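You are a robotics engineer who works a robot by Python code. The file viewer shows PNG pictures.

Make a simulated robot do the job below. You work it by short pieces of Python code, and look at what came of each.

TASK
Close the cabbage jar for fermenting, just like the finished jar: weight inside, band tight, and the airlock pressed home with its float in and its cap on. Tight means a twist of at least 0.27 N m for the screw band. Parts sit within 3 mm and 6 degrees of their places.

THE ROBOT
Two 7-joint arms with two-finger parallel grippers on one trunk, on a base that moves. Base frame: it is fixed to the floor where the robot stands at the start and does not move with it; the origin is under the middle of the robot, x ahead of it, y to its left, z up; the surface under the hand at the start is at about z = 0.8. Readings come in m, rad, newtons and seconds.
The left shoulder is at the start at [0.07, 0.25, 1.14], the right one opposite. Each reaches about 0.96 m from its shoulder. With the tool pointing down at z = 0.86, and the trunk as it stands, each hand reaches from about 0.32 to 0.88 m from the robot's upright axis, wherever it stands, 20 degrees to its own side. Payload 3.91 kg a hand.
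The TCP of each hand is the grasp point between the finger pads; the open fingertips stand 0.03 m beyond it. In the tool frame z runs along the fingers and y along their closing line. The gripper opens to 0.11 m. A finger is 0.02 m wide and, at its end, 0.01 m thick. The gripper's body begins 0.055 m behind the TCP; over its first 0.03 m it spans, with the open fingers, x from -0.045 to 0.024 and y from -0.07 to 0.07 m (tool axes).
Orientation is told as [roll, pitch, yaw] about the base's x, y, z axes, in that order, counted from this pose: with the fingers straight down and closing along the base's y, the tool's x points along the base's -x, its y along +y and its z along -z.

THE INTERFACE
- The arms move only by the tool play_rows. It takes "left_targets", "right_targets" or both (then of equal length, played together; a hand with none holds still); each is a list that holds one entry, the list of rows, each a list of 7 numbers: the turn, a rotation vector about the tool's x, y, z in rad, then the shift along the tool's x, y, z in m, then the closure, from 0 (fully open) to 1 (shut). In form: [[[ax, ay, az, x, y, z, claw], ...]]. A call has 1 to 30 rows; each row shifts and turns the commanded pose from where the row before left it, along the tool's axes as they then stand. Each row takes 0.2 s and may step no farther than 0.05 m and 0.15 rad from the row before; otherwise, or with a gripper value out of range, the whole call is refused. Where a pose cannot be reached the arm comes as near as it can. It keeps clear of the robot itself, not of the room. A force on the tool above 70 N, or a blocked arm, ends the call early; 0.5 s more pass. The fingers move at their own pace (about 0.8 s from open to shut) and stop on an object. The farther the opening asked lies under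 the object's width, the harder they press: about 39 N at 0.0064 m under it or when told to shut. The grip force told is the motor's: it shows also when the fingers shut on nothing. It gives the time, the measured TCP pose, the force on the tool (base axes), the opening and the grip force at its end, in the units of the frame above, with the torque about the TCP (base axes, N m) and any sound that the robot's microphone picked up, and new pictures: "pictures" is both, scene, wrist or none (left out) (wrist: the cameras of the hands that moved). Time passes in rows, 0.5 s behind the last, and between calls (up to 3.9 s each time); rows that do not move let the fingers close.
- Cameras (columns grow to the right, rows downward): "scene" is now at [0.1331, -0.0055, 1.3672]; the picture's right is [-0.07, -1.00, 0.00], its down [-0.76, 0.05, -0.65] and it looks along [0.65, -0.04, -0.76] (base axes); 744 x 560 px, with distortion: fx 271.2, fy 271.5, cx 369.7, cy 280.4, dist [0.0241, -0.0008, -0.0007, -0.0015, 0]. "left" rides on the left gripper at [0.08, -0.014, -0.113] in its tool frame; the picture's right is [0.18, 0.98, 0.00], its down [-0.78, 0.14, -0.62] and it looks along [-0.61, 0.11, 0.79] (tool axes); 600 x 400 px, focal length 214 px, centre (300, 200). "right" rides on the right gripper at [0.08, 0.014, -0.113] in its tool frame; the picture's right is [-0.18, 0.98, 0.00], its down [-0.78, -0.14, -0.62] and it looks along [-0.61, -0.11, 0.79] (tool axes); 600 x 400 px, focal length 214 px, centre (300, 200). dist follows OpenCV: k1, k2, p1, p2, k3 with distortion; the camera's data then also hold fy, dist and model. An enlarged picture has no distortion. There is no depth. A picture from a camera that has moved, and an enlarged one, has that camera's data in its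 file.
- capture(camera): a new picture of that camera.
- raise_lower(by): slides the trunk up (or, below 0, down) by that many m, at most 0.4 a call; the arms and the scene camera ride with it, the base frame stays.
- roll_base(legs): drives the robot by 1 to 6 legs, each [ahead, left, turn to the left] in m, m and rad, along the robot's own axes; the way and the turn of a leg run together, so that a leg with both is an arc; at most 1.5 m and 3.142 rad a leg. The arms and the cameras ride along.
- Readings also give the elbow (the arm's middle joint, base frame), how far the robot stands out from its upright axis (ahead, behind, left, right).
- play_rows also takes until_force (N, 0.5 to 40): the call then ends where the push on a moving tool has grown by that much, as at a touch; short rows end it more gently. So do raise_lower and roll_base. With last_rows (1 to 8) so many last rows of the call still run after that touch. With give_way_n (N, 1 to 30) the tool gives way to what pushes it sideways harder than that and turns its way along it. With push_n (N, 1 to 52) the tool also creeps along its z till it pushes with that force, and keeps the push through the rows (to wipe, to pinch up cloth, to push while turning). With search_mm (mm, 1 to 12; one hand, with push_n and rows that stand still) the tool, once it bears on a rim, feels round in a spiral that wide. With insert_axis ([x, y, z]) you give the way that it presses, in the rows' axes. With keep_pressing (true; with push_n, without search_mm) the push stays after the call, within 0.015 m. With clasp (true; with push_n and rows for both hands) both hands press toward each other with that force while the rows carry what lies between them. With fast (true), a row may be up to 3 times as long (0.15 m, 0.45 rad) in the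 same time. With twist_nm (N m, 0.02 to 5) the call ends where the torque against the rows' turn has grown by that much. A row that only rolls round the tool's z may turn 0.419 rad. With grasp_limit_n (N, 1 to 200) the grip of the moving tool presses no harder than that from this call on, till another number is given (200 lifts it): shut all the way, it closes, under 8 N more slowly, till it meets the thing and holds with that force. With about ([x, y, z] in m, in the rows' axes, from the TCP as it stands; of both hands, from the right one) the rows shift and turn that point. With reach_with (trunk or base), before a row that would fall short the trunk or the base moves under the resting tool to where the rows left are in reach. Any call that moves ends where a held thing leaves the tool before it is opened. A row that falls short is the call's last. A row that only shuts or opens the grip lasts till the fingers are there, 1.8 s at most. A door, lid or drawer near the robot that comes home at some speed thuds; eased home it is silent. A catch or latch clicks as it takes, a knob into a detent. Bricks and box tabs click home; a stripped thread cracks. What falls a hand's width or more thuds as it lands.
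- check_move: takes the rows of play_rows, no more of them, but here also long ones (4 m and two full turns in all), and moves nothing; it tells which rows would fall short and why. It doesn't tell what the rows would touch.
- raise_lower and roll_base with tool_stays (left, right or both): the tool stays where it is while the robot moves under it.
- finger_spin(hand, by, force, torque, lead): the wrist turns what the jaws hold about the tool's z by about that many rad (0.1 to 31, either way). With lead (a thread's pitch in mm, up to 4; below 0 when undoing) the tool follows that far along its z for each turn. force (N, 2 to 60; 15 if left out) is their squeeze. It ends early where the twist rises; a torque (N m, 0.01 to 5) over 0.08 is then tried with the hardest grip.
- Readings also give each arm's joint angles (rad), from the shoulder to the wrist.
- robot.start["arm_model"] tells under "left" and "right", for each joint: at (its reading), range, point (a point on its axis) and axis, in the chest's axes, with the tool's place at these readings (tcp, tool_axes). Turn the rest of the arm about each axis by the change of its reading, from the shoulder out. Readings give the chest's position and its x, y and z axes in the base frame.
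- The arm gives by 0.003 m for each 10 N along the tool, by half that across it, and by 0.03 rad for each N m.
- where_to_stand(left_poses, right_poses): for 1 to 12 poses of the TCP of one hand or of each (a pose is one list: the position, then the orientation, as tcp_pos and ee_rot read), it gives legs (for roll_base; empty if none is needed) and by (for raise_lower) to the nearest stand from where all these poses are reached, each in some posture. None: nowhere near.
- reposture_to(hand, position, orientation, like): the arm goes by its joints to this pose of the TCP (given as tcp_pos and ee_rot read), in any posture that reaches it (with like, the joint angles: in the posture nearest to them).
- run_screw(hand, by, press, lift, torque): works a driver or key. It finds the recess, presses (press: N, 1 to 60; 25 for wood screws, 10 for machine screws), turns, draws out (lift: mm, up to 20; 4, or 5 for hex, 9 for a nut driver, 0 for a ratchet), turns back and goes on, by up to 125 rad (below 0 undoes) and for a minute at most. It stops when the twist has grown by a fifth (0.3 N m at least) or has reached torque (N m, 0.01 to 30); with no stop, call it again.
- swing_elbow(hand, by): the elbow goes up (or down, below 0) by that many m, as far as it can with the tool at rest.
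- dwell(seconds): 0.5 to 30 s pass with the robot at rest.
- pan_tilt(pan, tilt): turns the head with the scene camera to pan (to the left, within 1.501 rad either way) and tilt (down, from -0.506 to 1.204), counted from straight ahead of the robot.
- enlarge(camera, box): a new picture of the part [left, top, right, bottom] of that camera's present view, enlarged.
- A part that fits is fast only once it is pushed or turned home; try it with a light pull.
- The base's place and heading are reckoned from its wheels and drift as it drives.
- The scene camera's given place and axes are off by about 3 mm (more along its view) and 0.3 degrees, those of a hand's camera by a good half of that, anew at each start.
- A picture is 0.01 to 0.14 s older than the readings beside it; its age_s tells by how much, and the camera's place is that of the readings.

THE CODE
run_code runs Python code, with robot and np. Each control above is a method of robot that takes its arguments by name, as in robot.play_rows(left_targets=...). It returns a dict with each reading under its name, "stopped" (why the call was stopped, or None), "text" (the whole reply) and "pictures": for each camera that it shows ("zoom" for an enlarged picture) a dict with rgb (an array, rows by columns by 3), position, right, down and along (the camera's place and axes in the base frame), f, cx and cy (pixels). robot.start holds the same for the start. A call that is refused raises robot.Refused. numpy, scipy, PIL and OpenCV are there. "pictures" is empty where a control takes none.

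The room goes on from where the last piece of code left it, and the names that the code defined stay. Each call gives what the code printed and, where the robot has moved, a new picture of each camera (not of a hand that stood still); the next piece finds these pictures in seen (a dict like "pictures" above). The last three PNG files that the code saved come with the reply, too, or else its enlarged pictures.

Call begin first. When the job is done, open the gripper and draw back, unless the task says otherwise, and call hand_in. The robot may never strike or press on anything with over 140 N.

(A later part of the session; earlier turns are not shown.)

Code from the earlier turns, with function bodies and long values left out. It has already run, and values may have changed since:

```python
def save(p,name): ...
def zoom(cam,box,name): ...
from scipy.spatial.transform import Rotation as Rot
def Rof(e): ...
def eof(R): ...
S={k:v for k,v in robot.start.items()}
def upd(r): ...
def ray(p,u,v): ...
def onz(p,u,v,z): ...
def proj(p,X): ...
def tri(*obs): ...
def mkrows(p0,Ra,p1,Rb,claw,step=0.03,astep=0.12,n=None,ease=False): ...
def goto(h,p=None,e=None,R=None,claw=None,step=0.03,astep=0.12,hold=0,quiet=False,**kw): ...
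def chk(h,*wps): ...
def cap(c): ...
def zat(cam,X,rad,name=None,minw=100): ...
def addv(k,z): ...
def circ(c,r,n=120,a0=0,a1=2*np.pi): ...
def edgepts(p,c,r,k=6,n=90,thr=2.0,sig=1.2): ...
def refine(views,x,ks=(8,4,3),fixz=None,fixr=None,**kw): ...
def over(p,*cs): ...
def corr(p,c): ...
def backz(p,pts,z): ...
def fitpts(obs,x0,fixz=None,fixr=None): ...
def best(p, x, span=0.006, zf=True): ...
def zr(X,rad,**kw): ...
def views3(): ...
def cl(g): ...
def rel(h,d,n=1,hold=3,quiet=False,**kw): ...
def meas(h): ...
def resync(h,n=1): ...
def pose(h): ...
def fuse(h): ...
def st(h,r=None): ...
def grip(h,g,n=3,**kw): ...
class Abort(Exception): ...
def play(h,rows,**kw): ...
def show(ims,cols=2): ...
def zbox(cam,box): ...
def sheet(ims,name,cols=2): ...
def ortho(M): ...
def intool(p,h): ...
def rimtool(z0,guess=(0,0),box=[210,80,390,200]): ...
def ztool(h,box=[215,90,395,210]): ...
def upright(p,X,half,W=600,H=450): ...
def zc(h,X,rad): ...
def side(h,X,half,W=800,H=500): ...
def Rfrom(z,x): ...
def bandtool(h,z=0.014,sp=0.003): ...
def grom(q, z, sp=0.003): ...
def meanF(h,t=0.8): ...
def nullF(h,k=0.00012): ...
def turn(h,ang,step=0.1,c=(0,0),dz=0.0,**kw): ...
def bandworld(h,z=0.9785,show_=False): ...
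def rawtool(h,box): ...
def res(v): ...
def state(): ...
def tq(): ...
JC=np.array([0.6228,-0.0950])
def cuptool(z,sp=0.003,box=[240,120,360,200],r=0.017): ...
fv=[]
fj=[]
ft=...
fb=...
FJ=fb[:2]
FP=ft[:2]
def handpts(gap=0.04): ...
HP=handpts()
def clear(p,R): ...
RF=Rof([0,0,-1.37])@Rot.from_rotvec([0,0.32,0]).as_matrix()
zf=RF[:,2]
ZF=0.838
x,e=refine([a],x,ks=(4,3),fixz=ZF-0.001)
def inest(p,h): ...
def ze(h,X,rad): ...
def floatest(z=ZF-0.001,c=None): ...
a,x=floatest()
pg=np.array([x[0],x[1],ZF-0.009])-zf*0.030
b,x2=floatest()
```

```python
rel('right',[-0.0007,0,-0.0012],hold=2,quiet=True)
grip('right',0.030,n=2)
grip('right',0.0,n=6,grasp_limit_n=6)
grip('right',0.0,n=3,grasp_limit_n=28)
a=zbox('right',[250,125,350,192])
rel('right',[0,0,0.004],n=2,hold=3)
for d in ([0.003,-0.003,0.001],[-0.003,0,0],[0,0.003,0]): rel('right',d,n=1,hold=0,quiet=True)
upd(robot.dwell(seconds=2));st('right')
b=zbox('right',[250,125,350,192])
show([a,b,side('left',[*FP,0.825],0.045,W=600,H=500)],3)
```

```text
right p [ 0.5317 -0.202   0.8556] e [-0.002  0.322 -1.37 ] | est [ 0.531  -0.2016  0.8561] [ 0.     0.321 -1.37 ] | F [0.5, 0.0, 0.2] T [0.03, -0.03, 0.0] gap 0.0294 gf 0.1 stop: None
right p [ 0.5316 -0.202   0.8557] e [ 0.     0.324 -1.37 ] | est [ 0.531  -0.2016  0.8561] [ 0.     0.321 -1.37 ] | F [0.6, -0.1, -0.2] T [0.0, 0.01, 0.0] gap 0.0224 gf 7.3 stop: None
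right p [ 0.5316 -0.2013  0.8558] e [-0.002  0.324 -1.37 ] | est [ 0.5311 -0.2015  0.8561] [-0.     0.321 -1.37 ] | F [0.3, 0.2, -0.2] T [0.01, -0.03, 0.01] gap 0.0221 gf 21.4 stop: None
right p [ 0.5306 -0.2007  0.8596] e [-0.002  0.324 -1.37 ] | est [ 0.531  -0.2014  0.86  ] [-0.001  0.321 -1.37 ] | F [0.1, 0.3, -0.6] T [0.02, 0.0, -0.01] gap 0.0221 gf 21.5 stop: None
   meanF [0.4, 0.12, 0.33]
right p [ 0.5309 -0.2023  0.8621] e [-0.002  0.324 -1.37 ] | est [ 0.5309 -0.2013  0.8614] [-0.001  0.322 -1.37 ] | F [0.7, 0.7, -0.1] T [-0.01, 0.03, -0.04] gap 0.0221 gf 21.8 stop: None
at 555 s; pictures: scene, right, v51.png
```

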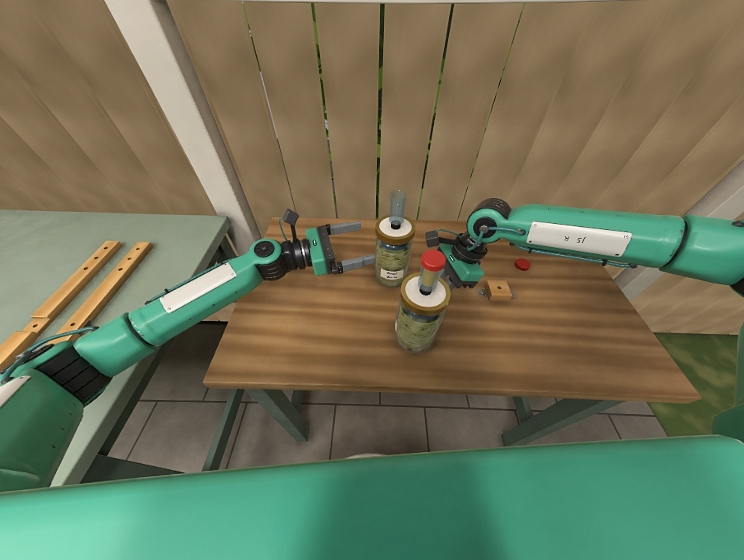

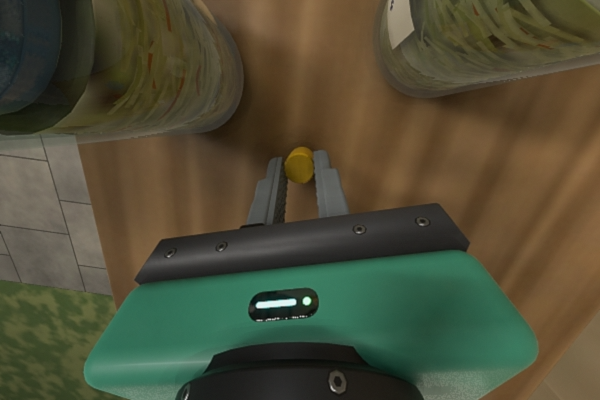

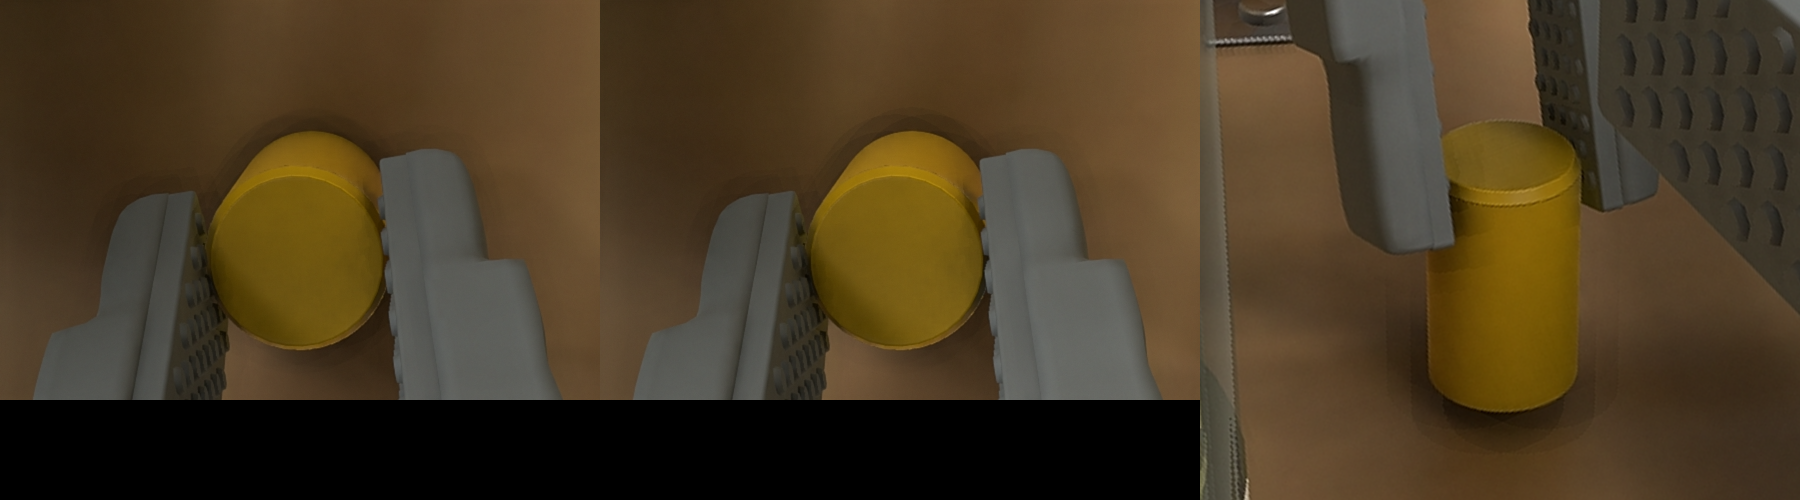

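```python
a,x=floatest(z=pose('right')[0][2]-0.0197,c=pose('right')[0][:2]+[-0.0022,0.0095])
FO=x[:3]-pose('right')[0];print(FO)
P=pose('right')[0]
goto('right',P-zf*0.10,step=0.01,quiet=True)
goto('right',P-zf*0.30,step=0.02,hold=1)
P,Rl=pose('left')
goto('left',P-0.015*Rl[:,2]+[0,0,0.075],step=0.015,hold=2);print(S['left_elbow'])
CP=JC.copy()
goto('right',[CP[0]-FO[0],CP[1]-FO[1],1.14],R=RF,step=0.015,hold=2)
goto('right',[CP[0]-FO[0],CP[1]-FO[1],1.119],R=RF,step=0.005,hold=3)
a=side('left',[*JC,1.06],0.035,W=600,H=600);b=side('scene',[*JC,1.06],0.035,W=600,H=600)
show([a,b,zbox('right',[250,110,350,177])],3)
```

```text
float [ 0.5289 -0.1923  0.8417  0.0115] 0.14 [ 0.5289 -0.1924  0.8412  0.0115]
[-0.002   0.009  -0.0197]
right p [ 0.5496 -0.2943  1.1468] e [-0.002  0.324 -1.37 ] | est [ 0.5497 -0.2939  1.1463] [-0.001  0.323 -1.37 ] | F [0.5, 0.1, 0.0] T [-0.02, 0.0, 0.0] gap 0.0218 gf 21.7 stop: None
left p [0.5987 0.0137 1.02  ] e [ 2.067  1.565 -2.428] | est [0.5977 0.0148 1.02  ] [ 2.245  1.568 -2.248] | F [-0.5, -0.3, -0.9] T [0.01, -0.02, 0.05] gap 0.1094 gf 0.2 stop: None
[0.3352, 0.4985, 0.9809]
right p [ 0.6256 -0.1023  1.1416] e [ 0.003  0.319 -1.369] | est [ 0.6249 -0.1037  1.1403] [ 0.    0.32 -1.37] | F [-0.6, -1.2, 0.2] T [0.02, 0.01, 0.02] gap 0.0218 gf 21.5 stop: None
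right p [ 0.6246 -0.1031  1.1192] e [ 0.003  0.319 -1.369] | est [ 0.6247 -0.1038  1.119 ] [ 0.    0.32 -1.37] | F [-0.2, -0.1, -0.4] T [-0.02, 0.0, -0.01] gap 0.0218 gf 21.6 stop: None
at 567 s; pictures: scene, right, left, v52.png
```

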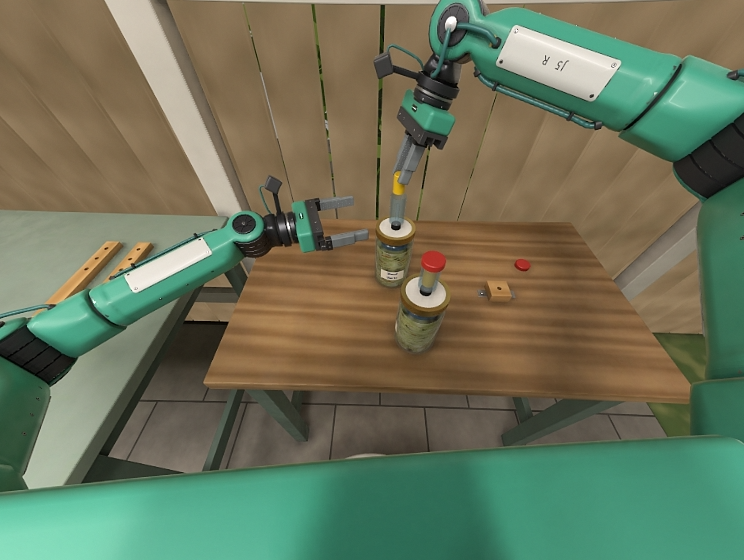

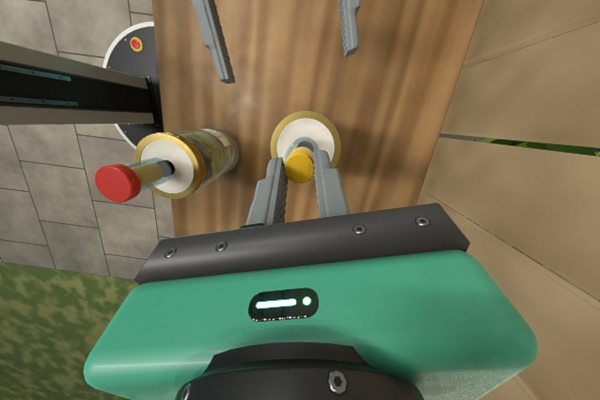

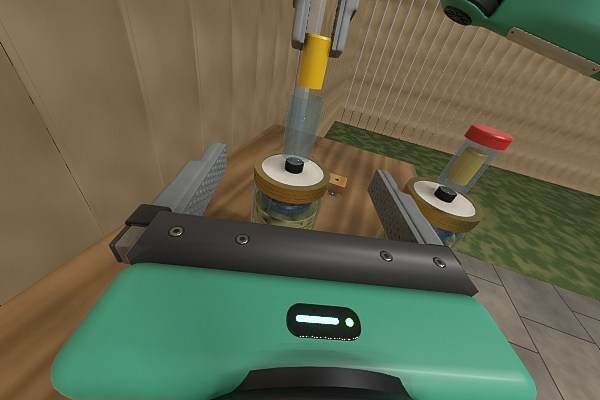

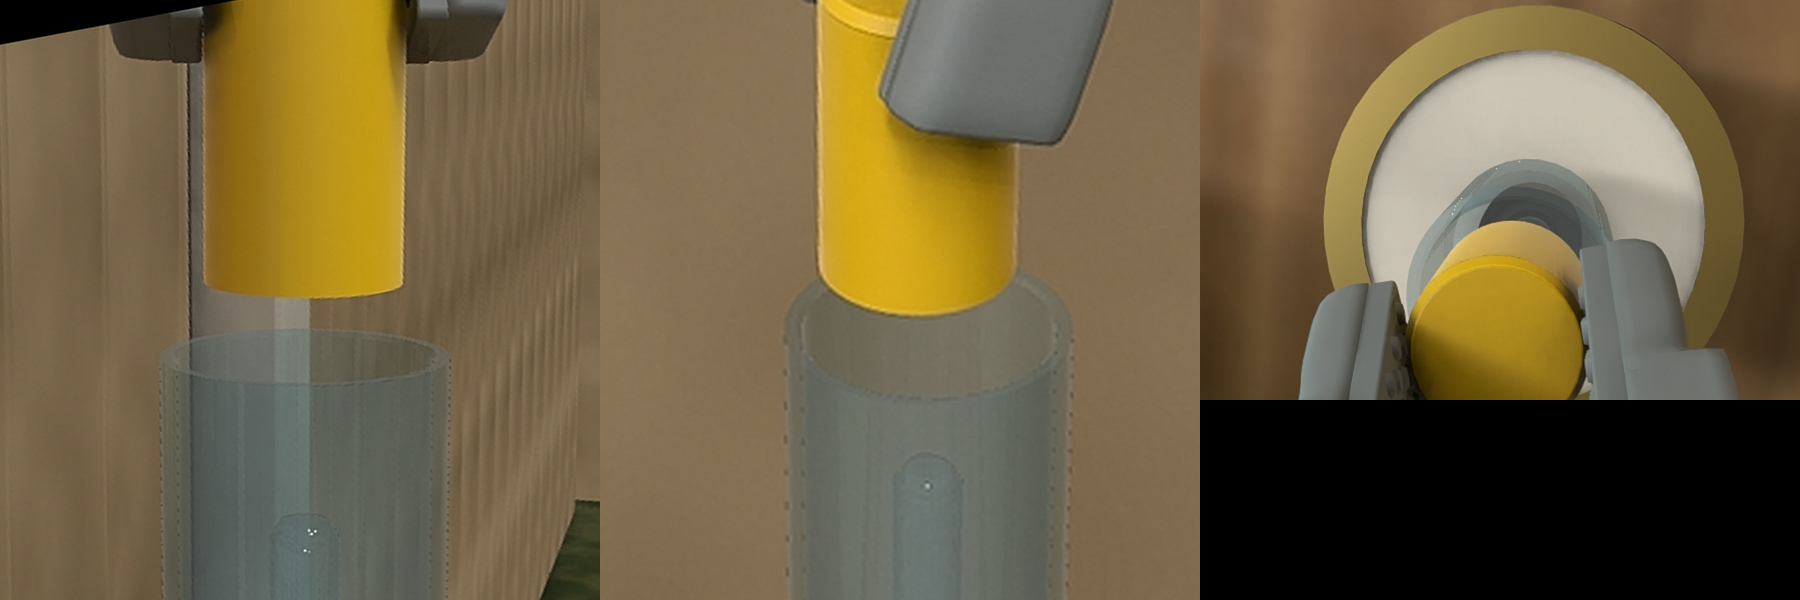

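```python
rel('right',[-0.0003,-0.0013,0],hold=2,quiet=True)
r=rel('right',[0,0,-0.022],n=11,hold=3,until_force=2)
a=side('left',[*JC,1.05],0.035,W=700,H=700);b=side('scene',[*JC,1.05],0.035,W=700,H=700)
show([a,b])
```

```text
right p [ 0.6234 -0.104   1.0953] e [ 0.003  0.319 -1.369] | est [ 0.6242 -0.1047  1.0966] [ 0.001  0.32  -1.37 ] | F [0.6, -0.4, -0.2] T [0.02, -0.01, -0.03] gap 0.0218 gf 21.8 stop: None
   meanF [-0.01, 0.05, -0.31]
at 571 s; pictures: scene, right, v53.png
```

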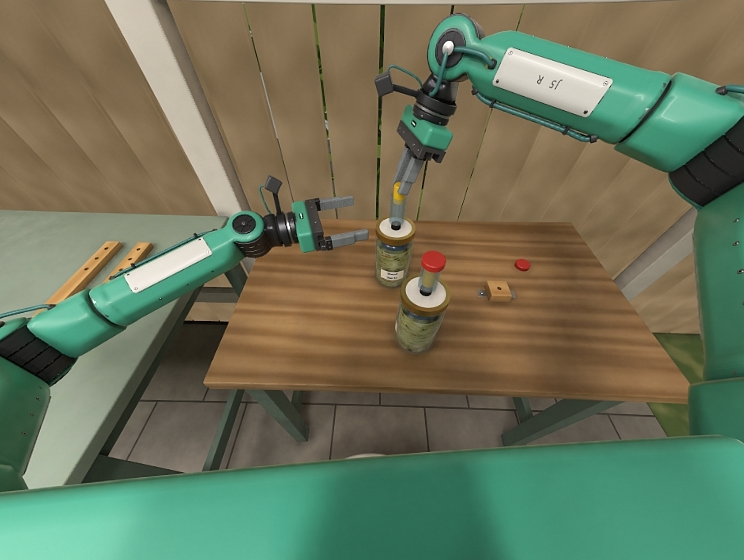

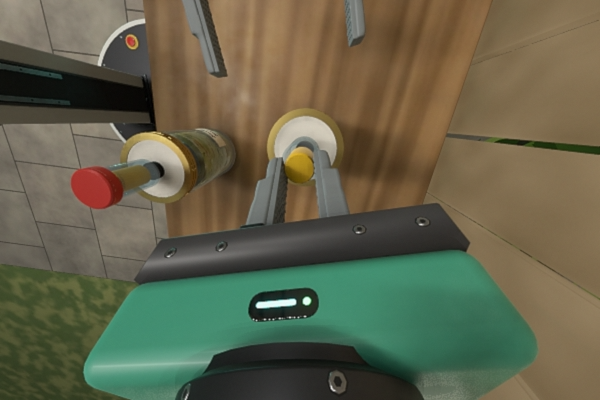

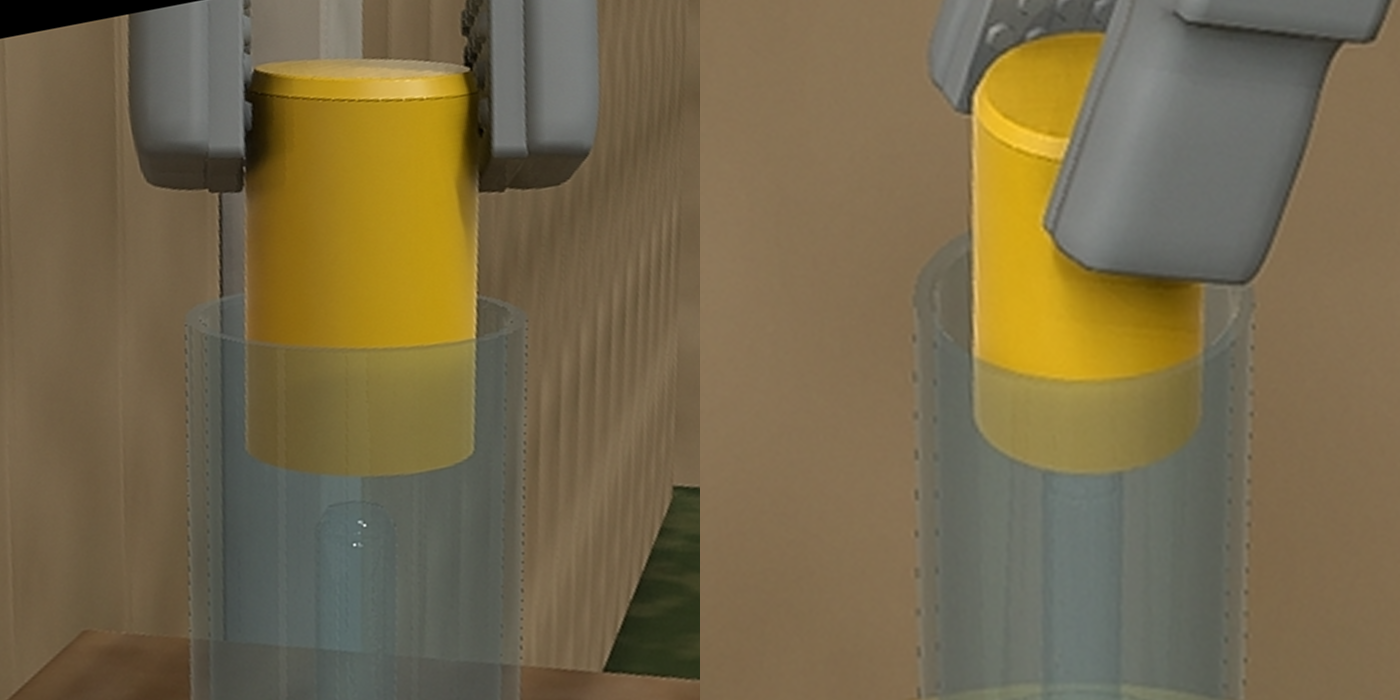

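```python
r=rel('right',[0.0003,0.0003,-0.0098],n=10,hold=3,until_force=2)
a=side('left',[*JC,1.045],0.035,W=700,H=700);b=side('scene',[*JC,1.045],0.035,W=700,H=700)
show([a,b])
```

```text
right p [ 0.6253 -0.1053  1.0869] e [ 0.003  0.319 -1.369] | est [ 0.6247 -0.1046  1.0868] [ 0.001  0.32  -1.37 ] | F [0.4, 0.5, 0.2] T [-0.02, 0.01, 0.0] gap 0.0218 gf 21.9 stop: None
   meanF [0.31, 0.23, 0.25]
at 574 s; pictures: scene, right, v54.png
```

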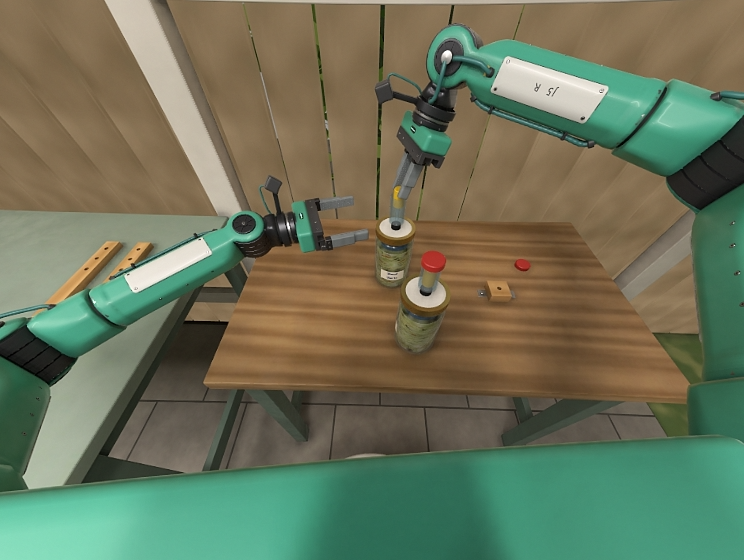

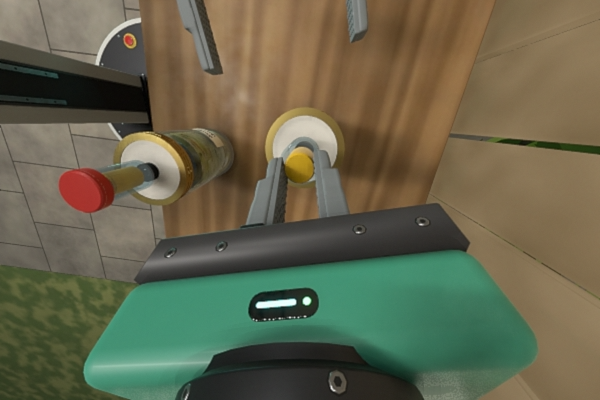

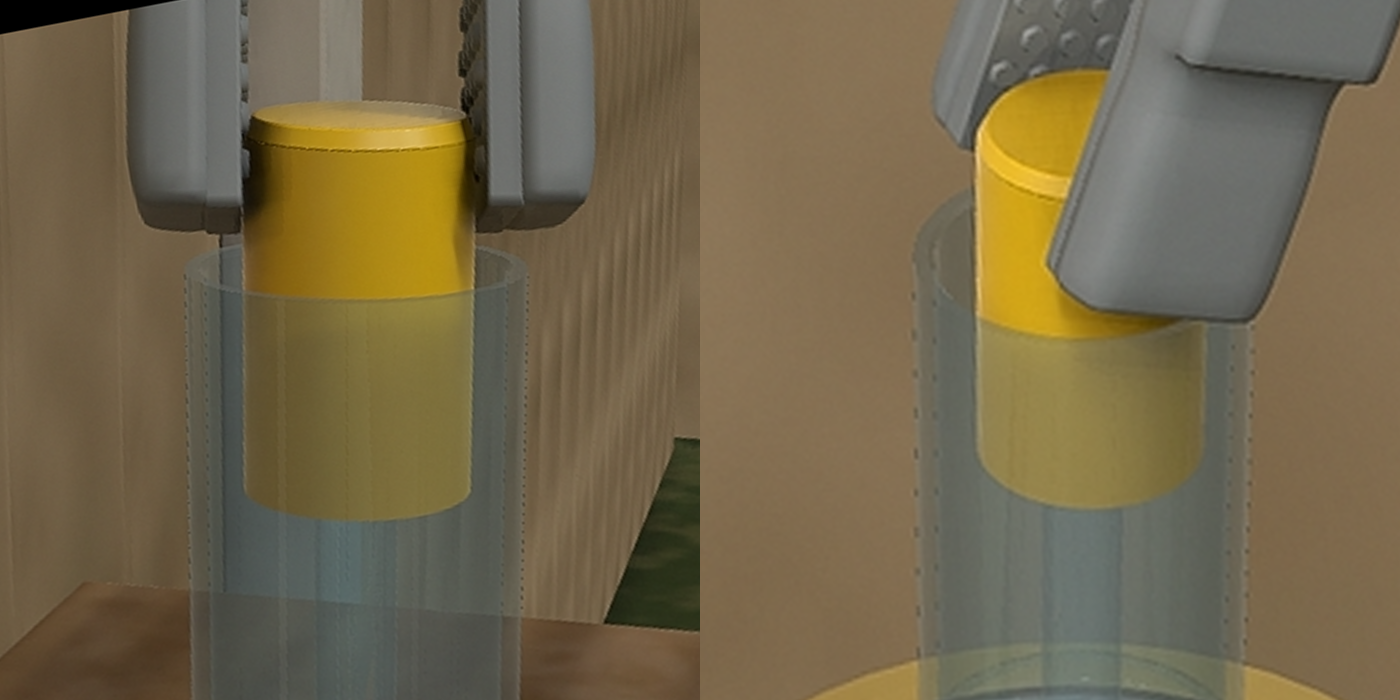

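```python
r=rel('right',[0.0002,0.0007,-0.0006],n=1,hold=3,quiet=True)
grip('right',0.0,n=2,grasp_limit_n=5)
grip('right',0.028,n=4)
P=pose('right')[0]
goto('right',P+[0,0,0.02]-0.04*zf,step=0.01,hold=2)
a=side('left',[*JC,1.02],0.045,W=600,H=700);b=side('scene',[*JC,1.02],0.045,W=600,H=700);c=side('left',[*FJ,1.02],0.045,W=600,H=700)
show([a,b,c],3)
```

```text
right p [ 0.6248 -0.1023  1.0878] e [ 0.001  0.319 -1.369] | est [ 0.6248 -0.1036  1.0865] [ 0.002  0.319 -1.369] | F [-0.1, 0.1, 0.4] T [0.03, 0.0, -0.01] gap 0.0224 gf 5.6 stop: None
right p [ 0.6247 -0.103   1.0875] e [ 0.     0.319 -1.371] | est [ 0.6248 -0.1035  1.0867] [ 0.001  0.319 -1.37 ] | F [-0.1, -0.4, 0.3] T [0.0, 0.02, 0.01] gap 0.0272 gf 0.1 stop: None
right p [ 0.6268 -0.1157  1.1449] e [ 0.001  0.317 -1.37 ] | est [ 0.6272 -0.1158  1.1447] [ 0.001  0.319 -1.37 ] | F [-0.9, -0.2, 0.6] T [-0.01, 0.04, -0.02] gap 0.0272 gf 0.1 stop: None
at 579 s; pictures: scene, right, v55.png
```

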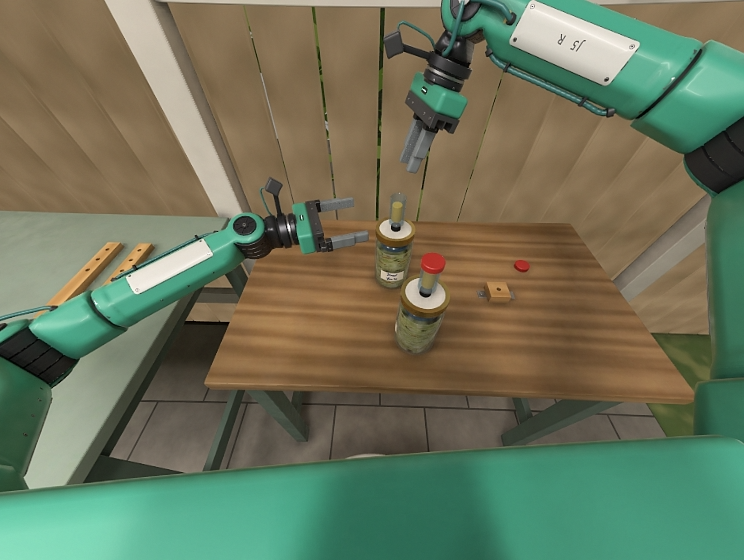

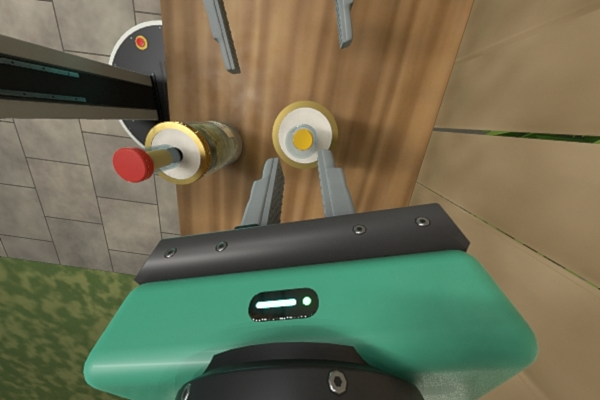

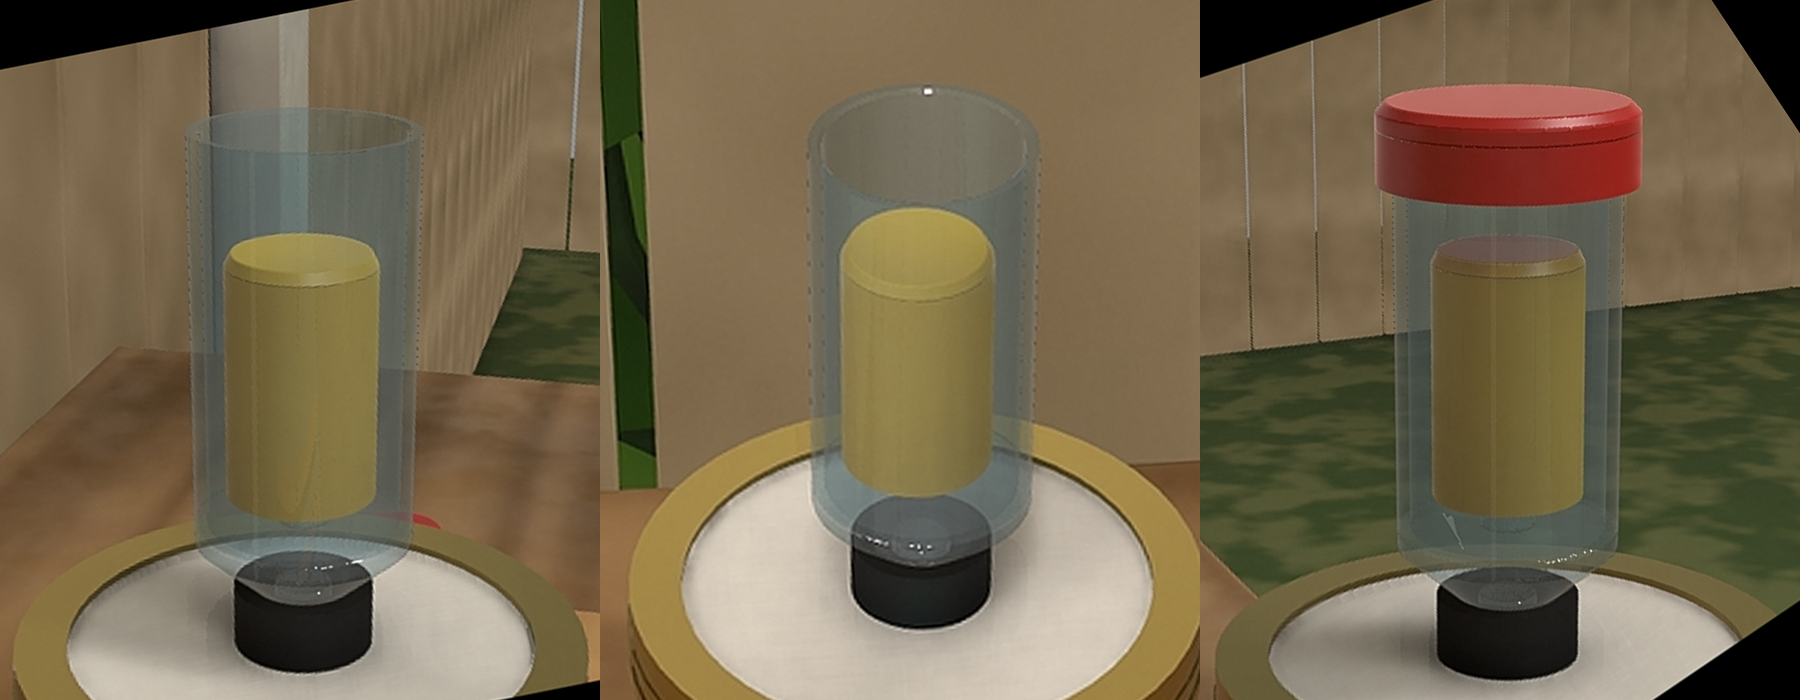

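```python
KP=np.array([0.639,-0.473])
goto('right',[0.63,-0.25,1.14],[0,0,-0.8],quiet=True,claw=cl(0.06))
goto('right',[*KP,1.0],[0,0,-0.2],quiet=True)
goto('right',[*KP,0.90],[0,0,0],step=0.015,hold=2)
goto('right',[*KP,0.865],[0,0,0],step=0.008,hold=3)
def capest(z,c):
    a=ze('right',[*c,z],0.028);x=best(a,np.array([*c,z,0.0197]),0.003); x,e=refine([a],x,ks=(4,3),fixz=z);print('cap',x,round(e,2));return a,x
a,x=capest(0.809,KP)
show([over(a,x),side('scene',[*KP,0.81],0.04,W=600,H=400)])
```

```text
right p [ 0.642  -0.4727  0.8999] e [0.    0.001 0.003] | est [ 0.6396 -0.4729  0.9   ] [-0.  0.  0.] | F [-0.1, 0.1, -0.5] T [0.04, 0.01, -0.04] gap 0.0603 gf 0.1 stop: None
right p [ 0.6389 -0.4733  0.8647] e [0.002 0.001 0.001] | est [ 0.639  -0.4731  0.8649] [0. 0. 0.] | F [0.0, 0.0, -0.6] T [0.0, 0.01, 0.02] gap 0.0603 gf 0.1 stop: None
cap [ 0.6377 -0.4725  0.809   0.0195] 0.14
at 587 s; pictures: scene, right, left, v56.png
```

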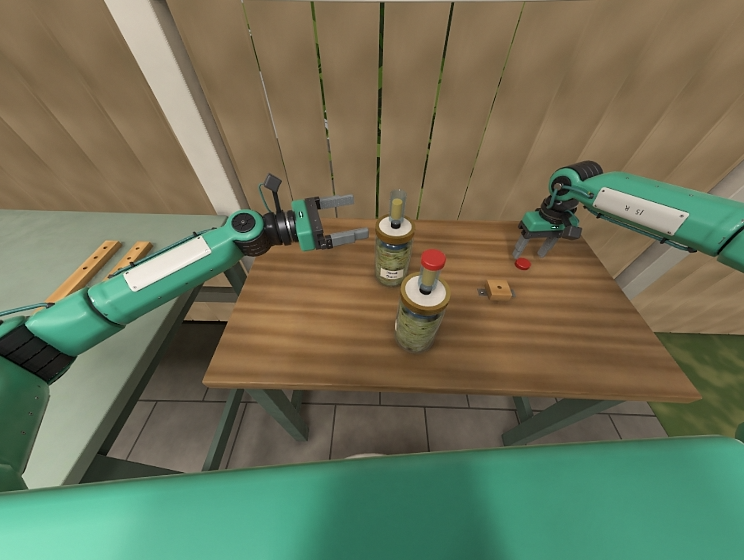

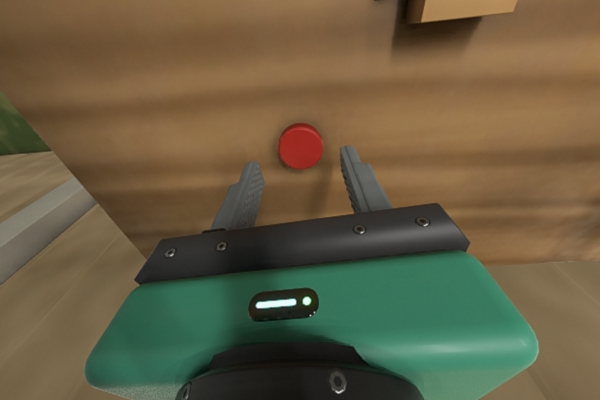

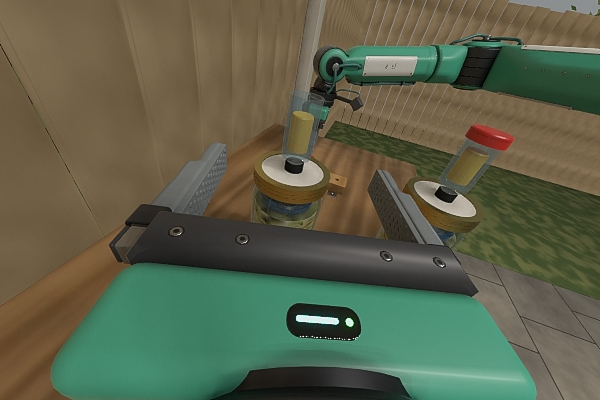

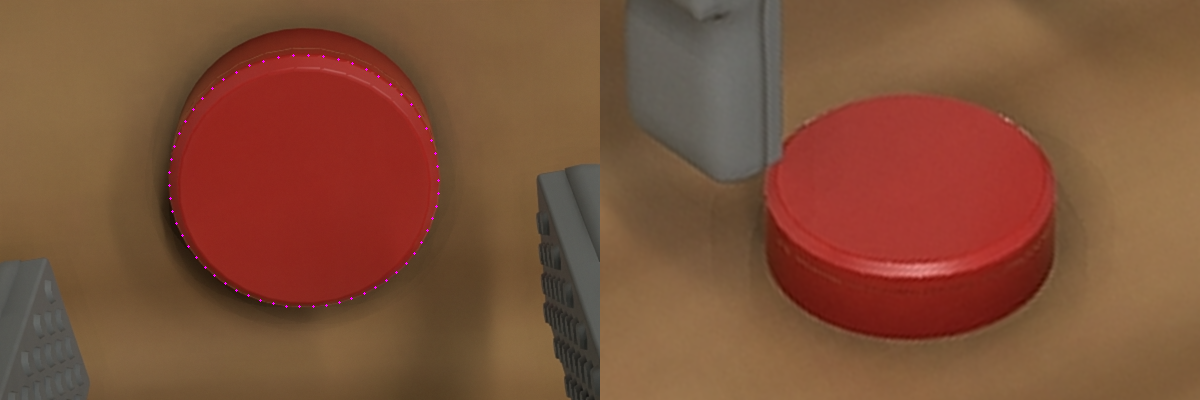

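```python
KP=x[:2].copy()
goto('right',[*KP,0.838],[0,0,0],step=0.005,hold=2)
r=goto('right',[*KP,0.825],[0,0,0],step=0.001,until_force=2.5)
rel('right',[0,0,0.001],hold=2)
zc_=pose('right')[0][2]-0.031+0.0105
a,x=capest(zc_,KP); P=pose('right')[0];print(x[:3]-P)
if np.linalg.norm(x[:2]-P[:2])>0.0006: rel('right',[*(x[:2]-P[:2]),0],hold=2)
grip('right',0.046,n=2)
grip('right',0.0,n=5,grasp_limit_n=32)
a=zbox('right',[240,120,360,200])
rel('right',[0,0,0.004],n=2,hold=3)
for d in ([0.006,-0.006,0.001],[-0.006,0,0],[0,0.006,0]): rel('right',d,n=1,hold=0,quiet=True)
upd(robot.dwell(seconds=2));st('right')
b=zbox('right',[240,120,360,200])
show([a,b,side('scene',[*KP,0.815],0.04,W=600,H=400)],3)
```

```text
right p [ 0.6386 -0.4733  0.8383] e [0.002 0.001 0.001] | est [ 0.6379 -0.4727  0.8381] [0. 0. 0.] | F [0.6, 0.1, 0.9] T [-0.01, -0.02, -0.02] gap 0.0603 gf 0.1 stop: None
right p [ 0.6381 -0.4723  0.8293] e [0.    0.001 0.001] | est [ 0.6377 -0.4726  0.8293] [-0.  0. -0.] | F [-0.1, -0.3, 0.9] T [-0.06, -0.01, 0.03] gap 0.0604 gf 0.3 stop: stopped in row 12 (right hand): the force on the tool changed by as much as was asked; the commanded pose now lies on the row's line, as far along as the tool got
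right p [ 0.6383 -0.4725  0.8305] e [0.002 0.001 0.001] | est [ 0.6379 -0.4725  0.8304] [0. 0. 0.] | F [0.2, -0.5, -0.1] T [0.0, -0.03, -0.04] gap 0.0603 gf 0.0 stop: None
   meanF [-0.39, 0.28, -0.01]
cap [ 0.6377 -0.4718  0.8099  0.0194] 0.12
[-0.0003  0.0007 -0.0205]
right p [ 0.638  -0.4718  0.8317] e [0.    0.001 0.001] | est [ 0.6377 -0.4718  0.8307] [0. 0. 0.] | F [1.1, -0.2, 0.6] T [0.02, -0.03, 0.01] gap 0.0603 gf 0.1 stop: None
   meanF [0.08, -0.17, -0.44]
right p [ 0.638  -0.4716  0.8318] e [-0.003  0.     0.004] | est [ 0.6377 -0.4718  0.8307] [0. 0. 0.] | F [-0.4, 0.1, -0.4] T [0.01, 0.0, 0.0] gap 0.0463 gf 0.1 stop: None
right p [ 0.6382 -0.472   0.8316] e [-0.001  0.001  0.004] | est [ 0.6377 -0.4718  0.8307] [0. 0. 0.] | F [-1.0, 0.9, 1.2] T [0.0, -0.03, 0.02] gap 0.0378 gf 28.5 stop: None
right p [ 0.6385 -0.4721  0.8353] e [-0.001  0.001  0.002] | est [ 0.6379 -0.4719  0.8348] [0.    0.    0.001] | F [-0.1, 0.1, 0.9] T [0.05, 0.03, 0.01] gap 0.0378 gf 28.5 stop: None
   meanF [0.26, 0.09, -0.33]
right p [ 0.6381 -0.4729  0.8353] e [-0.001  0.001  0.002] | est [ 0.6379 -0.4724  0.8356] [-0.     0.001  0.002] | F [-0.4, -0.2, -0.6] T [0.04, 0.04, 0.0] gap 0.0378 gf 28.1 stop: None
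at 602 s; pictures: scene, right, v57.png
```

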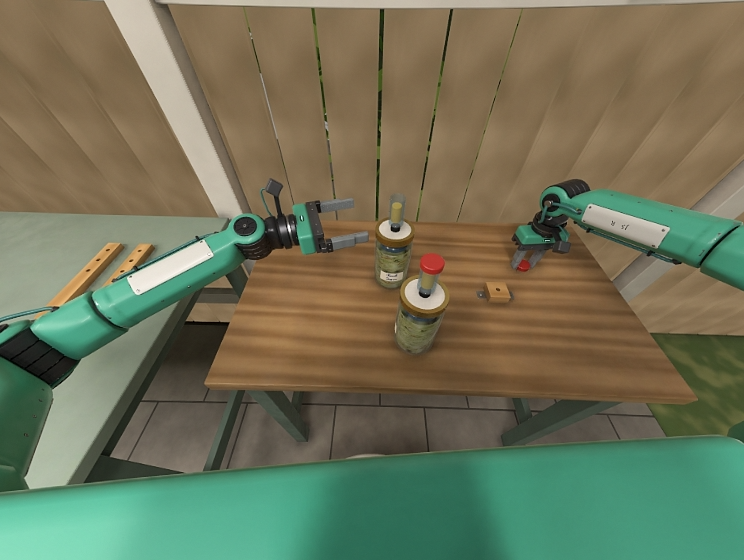

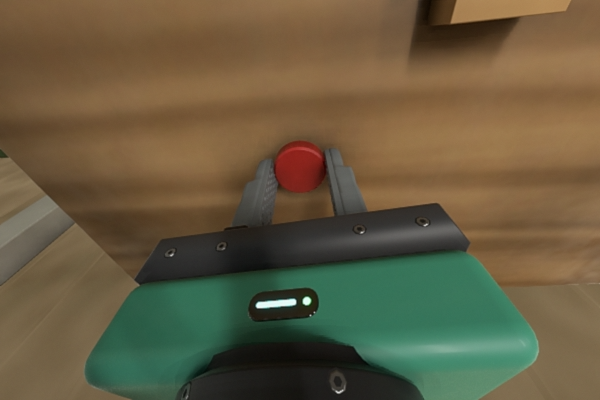

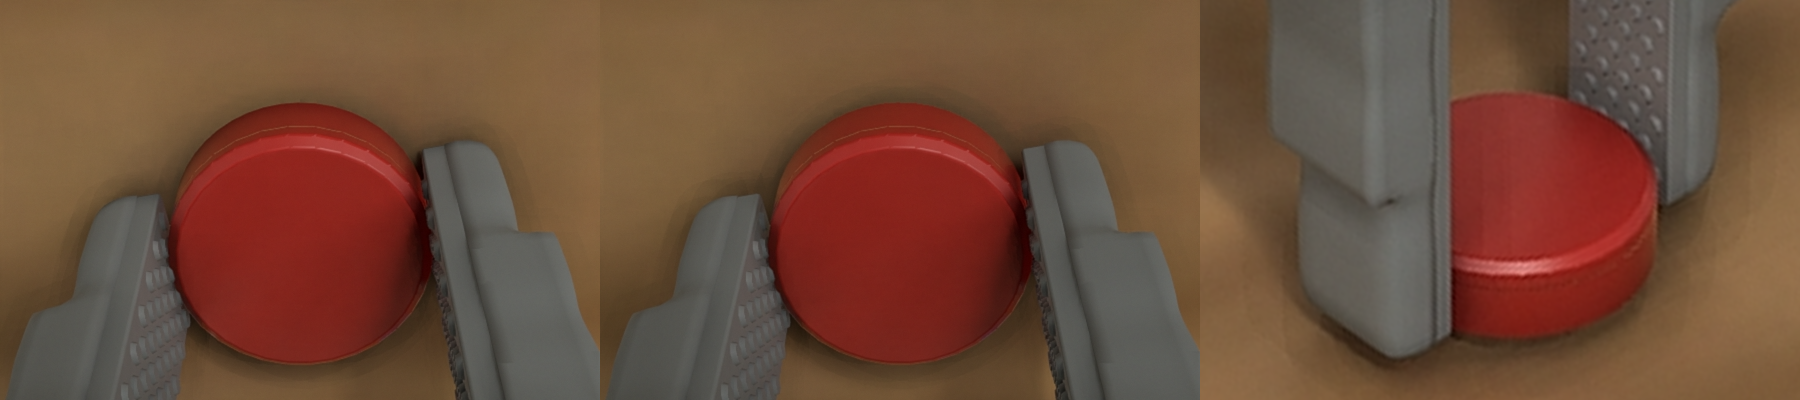

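```python
goto('right',[0.638,-0.46,0.90],[0,0,0],step=0.015,quiet=True)
goto('right',[0.63,-0.33,1.125],[0,0,0],step=0.02,quiet=True)
goto('right',[*JC,1.125],[0,0,0],step=0.02,hold=2)
goto('right',[JC[0],JC[1],1.092],[0,0,0],step=0.005,hold=3)
a=side('left',[*JC,1.055],0.035,W=700,H=600);b=side('scene',[*JC,1.055],0.035,W=700,H=600)
show([a,b])
```

```text
right p [ 0.621  -0.0938  1.1277] e [-0.003  0.001  0.002] | est [ 0.6224 -0.0948  1.1255] [-0.  0.  0.] | F [-0.3, 0.2, 0.0] T [0.02, 0.02, -0.01] gap 0.0376 gf 29.0 stop: None
right p [ 0.6226 -0.094   1.093 ] e [-0.003  0.001  0.002] | est [ 0.6228 -0.0948  1.0922] [-0.  0.  0.] | F [-0.2, -0.5, 0.2] T [0.0, -0.02, 0.0] gap 0.0376 gf 27.7 stop: None
at 612 s; pictures: scene, right, left, v58.png
```

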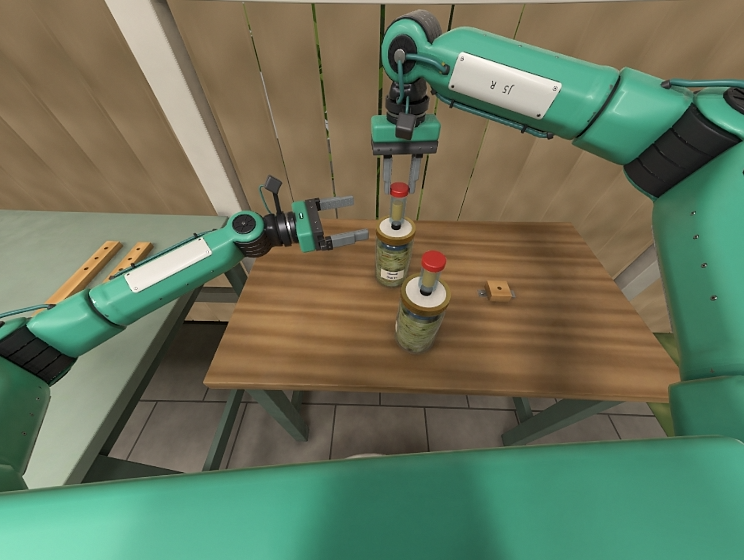

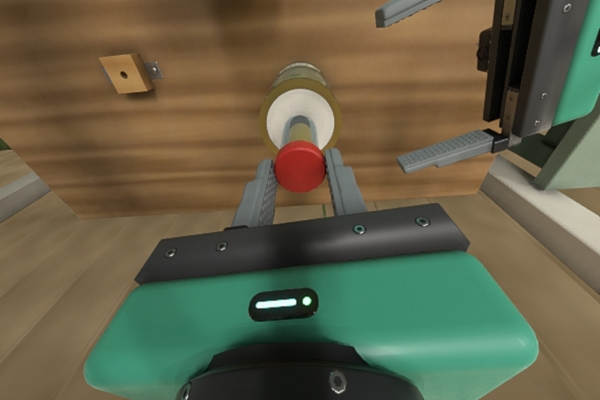

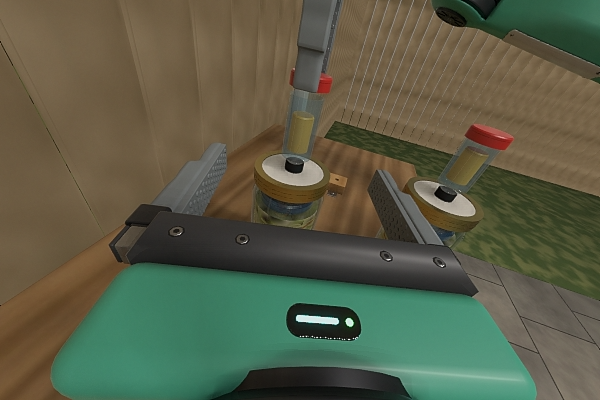

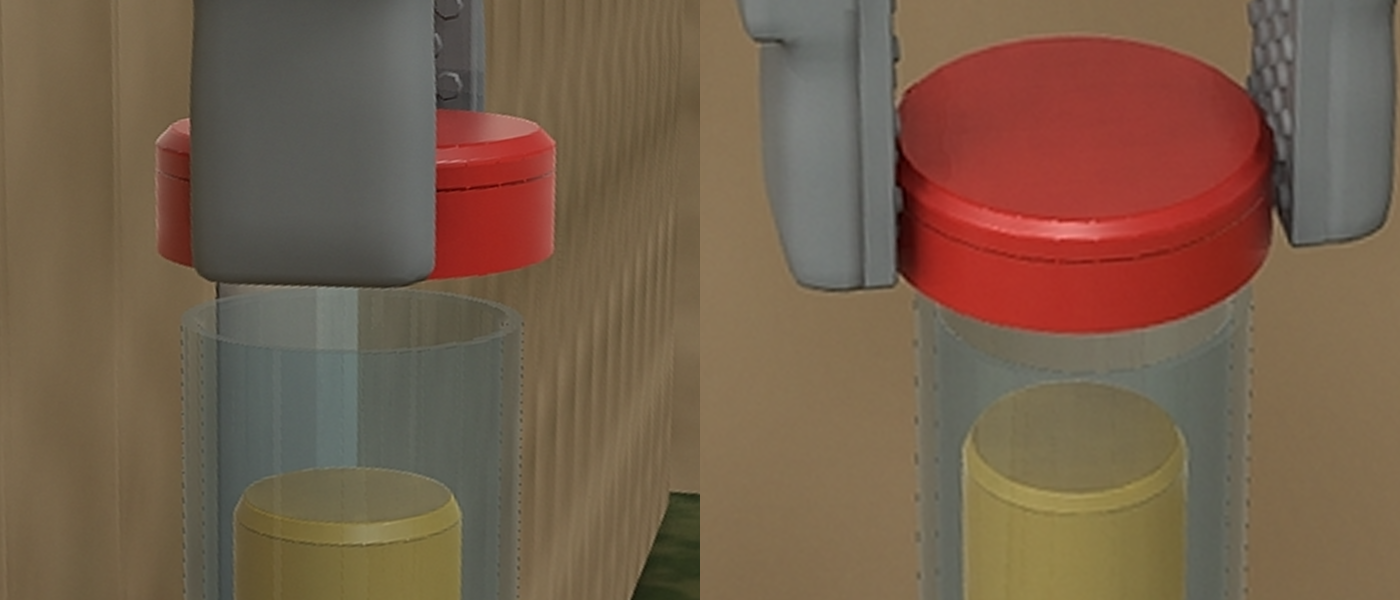

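```python
rel('right',[0.0003,0,-0.005],n=3,hold=3)
a0=side('left',[*JC,1.05],0.035,W=600,H=500)
r=rel('right',[0,0,-0.015],n=22,hold=0,until_force=6)
print(meanF('right'))
a=side('left',[*JC,1.05],0.035,W=600,H=500);b=side('scene',[*JC,1.05],0.035,W=600,H=500)
show([a0,a,b],3)
```

```text
right p [ 0.6237 -0.0936  1.0866] e [-0.003  0.001  0.004] | est [ 0.6232 -0.0946  1.0871] [-0.001  0.     0.001] | F [0.0, -0.5, 0.0] T [-0.01, 0.05, 0.01] gap 0.0376 gf 27.7 stop: None
   meanF [-0.1, 0.27, -0.24]
right p [ 0.6231 -0.0954  1.0768] e [-0.003  0.001  0.004] | est [ 0.6232 -0.0946  1.0768] [-0.001  0.     0.001] | F [-0.8, -0.1, 0.0] T [0.0, 0.03, -0.03] gap 0.0376 gf 28.2 stop: stopped in row 19 (right hand): the force on the tool changed by as much as was asked; the commanded pose now lies on the row's line, as far along as the tool got
[-0.51 -0.05  0.27]
at 619 s; pictures: scene, right, v59.png
```

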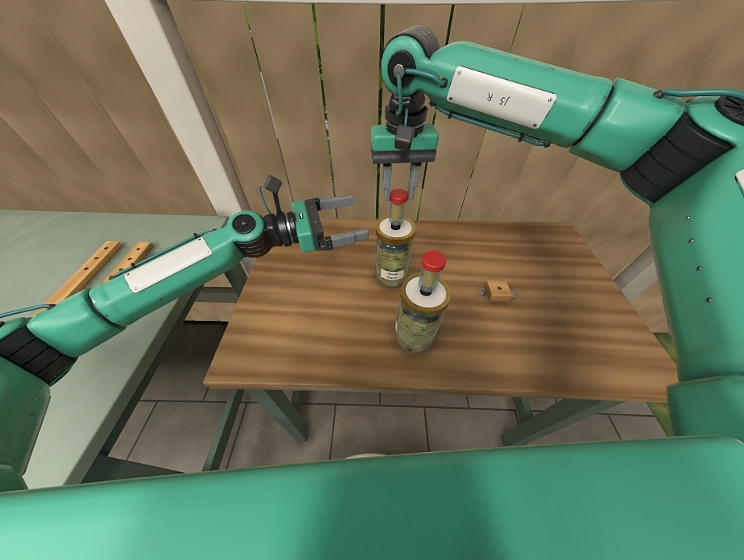

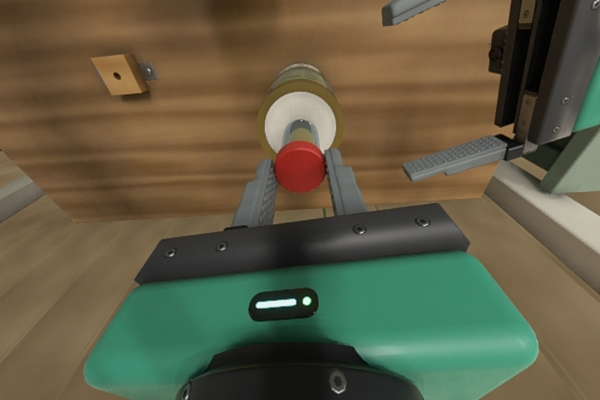

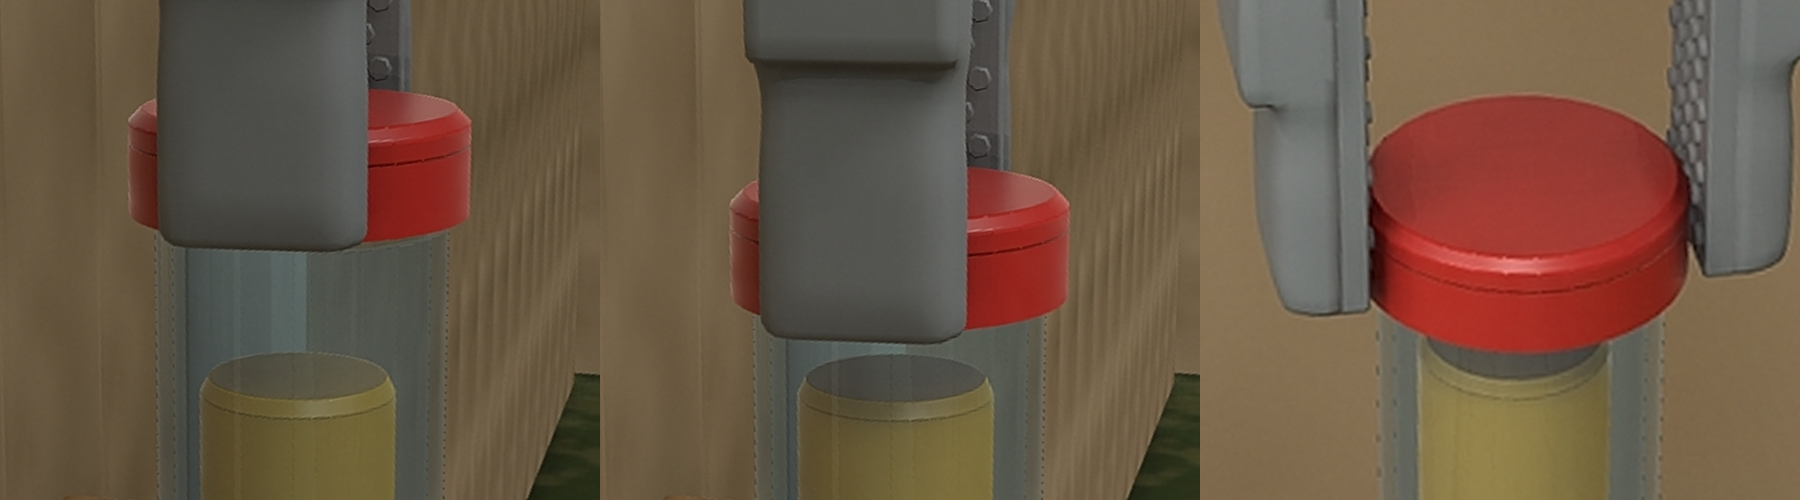

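```python
r=rel('right',[0,0,-0.008],n=16,hold=0,until_force=15)
print([l for l in r['text'].split('\n') if 'heard' in l]);print(meanF('right'),S['right_tcp_pos'])
a=side('left',[*JC,1.05],0.035,W=600,H=500)
z0=S['right_tcp_pos'][2]
for i in range(4):
    F=meanF('right',0.8);print('pull',F,S['right_tcp_pos'])
    if F[2]<-1.3: break
    rel('right',[0,0,0.0004],hold=1,quiet=True)
b=side('left',[*JC,1.05],0.035,W=600,H=500)
c=side('left',[*FJ,1.05],0.035,W=600,H=500)
show([a,b,c],3)
```

```text
['heard: snap']
right p [ 0.6231 -0.0951  1.0769] e [-0.001  0.     0.002] | est [ 0.6232 -0.0946  1.0769] [-0.001  0.     0.001] | F [0.4, -0.3, 2.5] T [0.0, -0.01, -0.02] gap 0.0376 gf 28.0 stop: stopped in row 14 (right hand): the force on the tool changed by as much as was asked; the commanded pose now lies on the row's line, as far along as the tool got
['heard: snap']
[0.53 0.09 2.69] [0.6231, -0.0951, 1.0769]
pull [0.9  0.62 3.04] [0.6231, -0.0951, 1.0769]
pull [-0.18 -0.47 -0.02] [0.6234, -0.0939, 1.0769]
pull [-0.16 -0.06 -0.67] [0.6236, -0.0945, 1.0768]
pull [-0.15 -0.11 -0.69] [0.6236, -0.0945, 1.0768]
at 628 s; pictures: scene, v60.png
```

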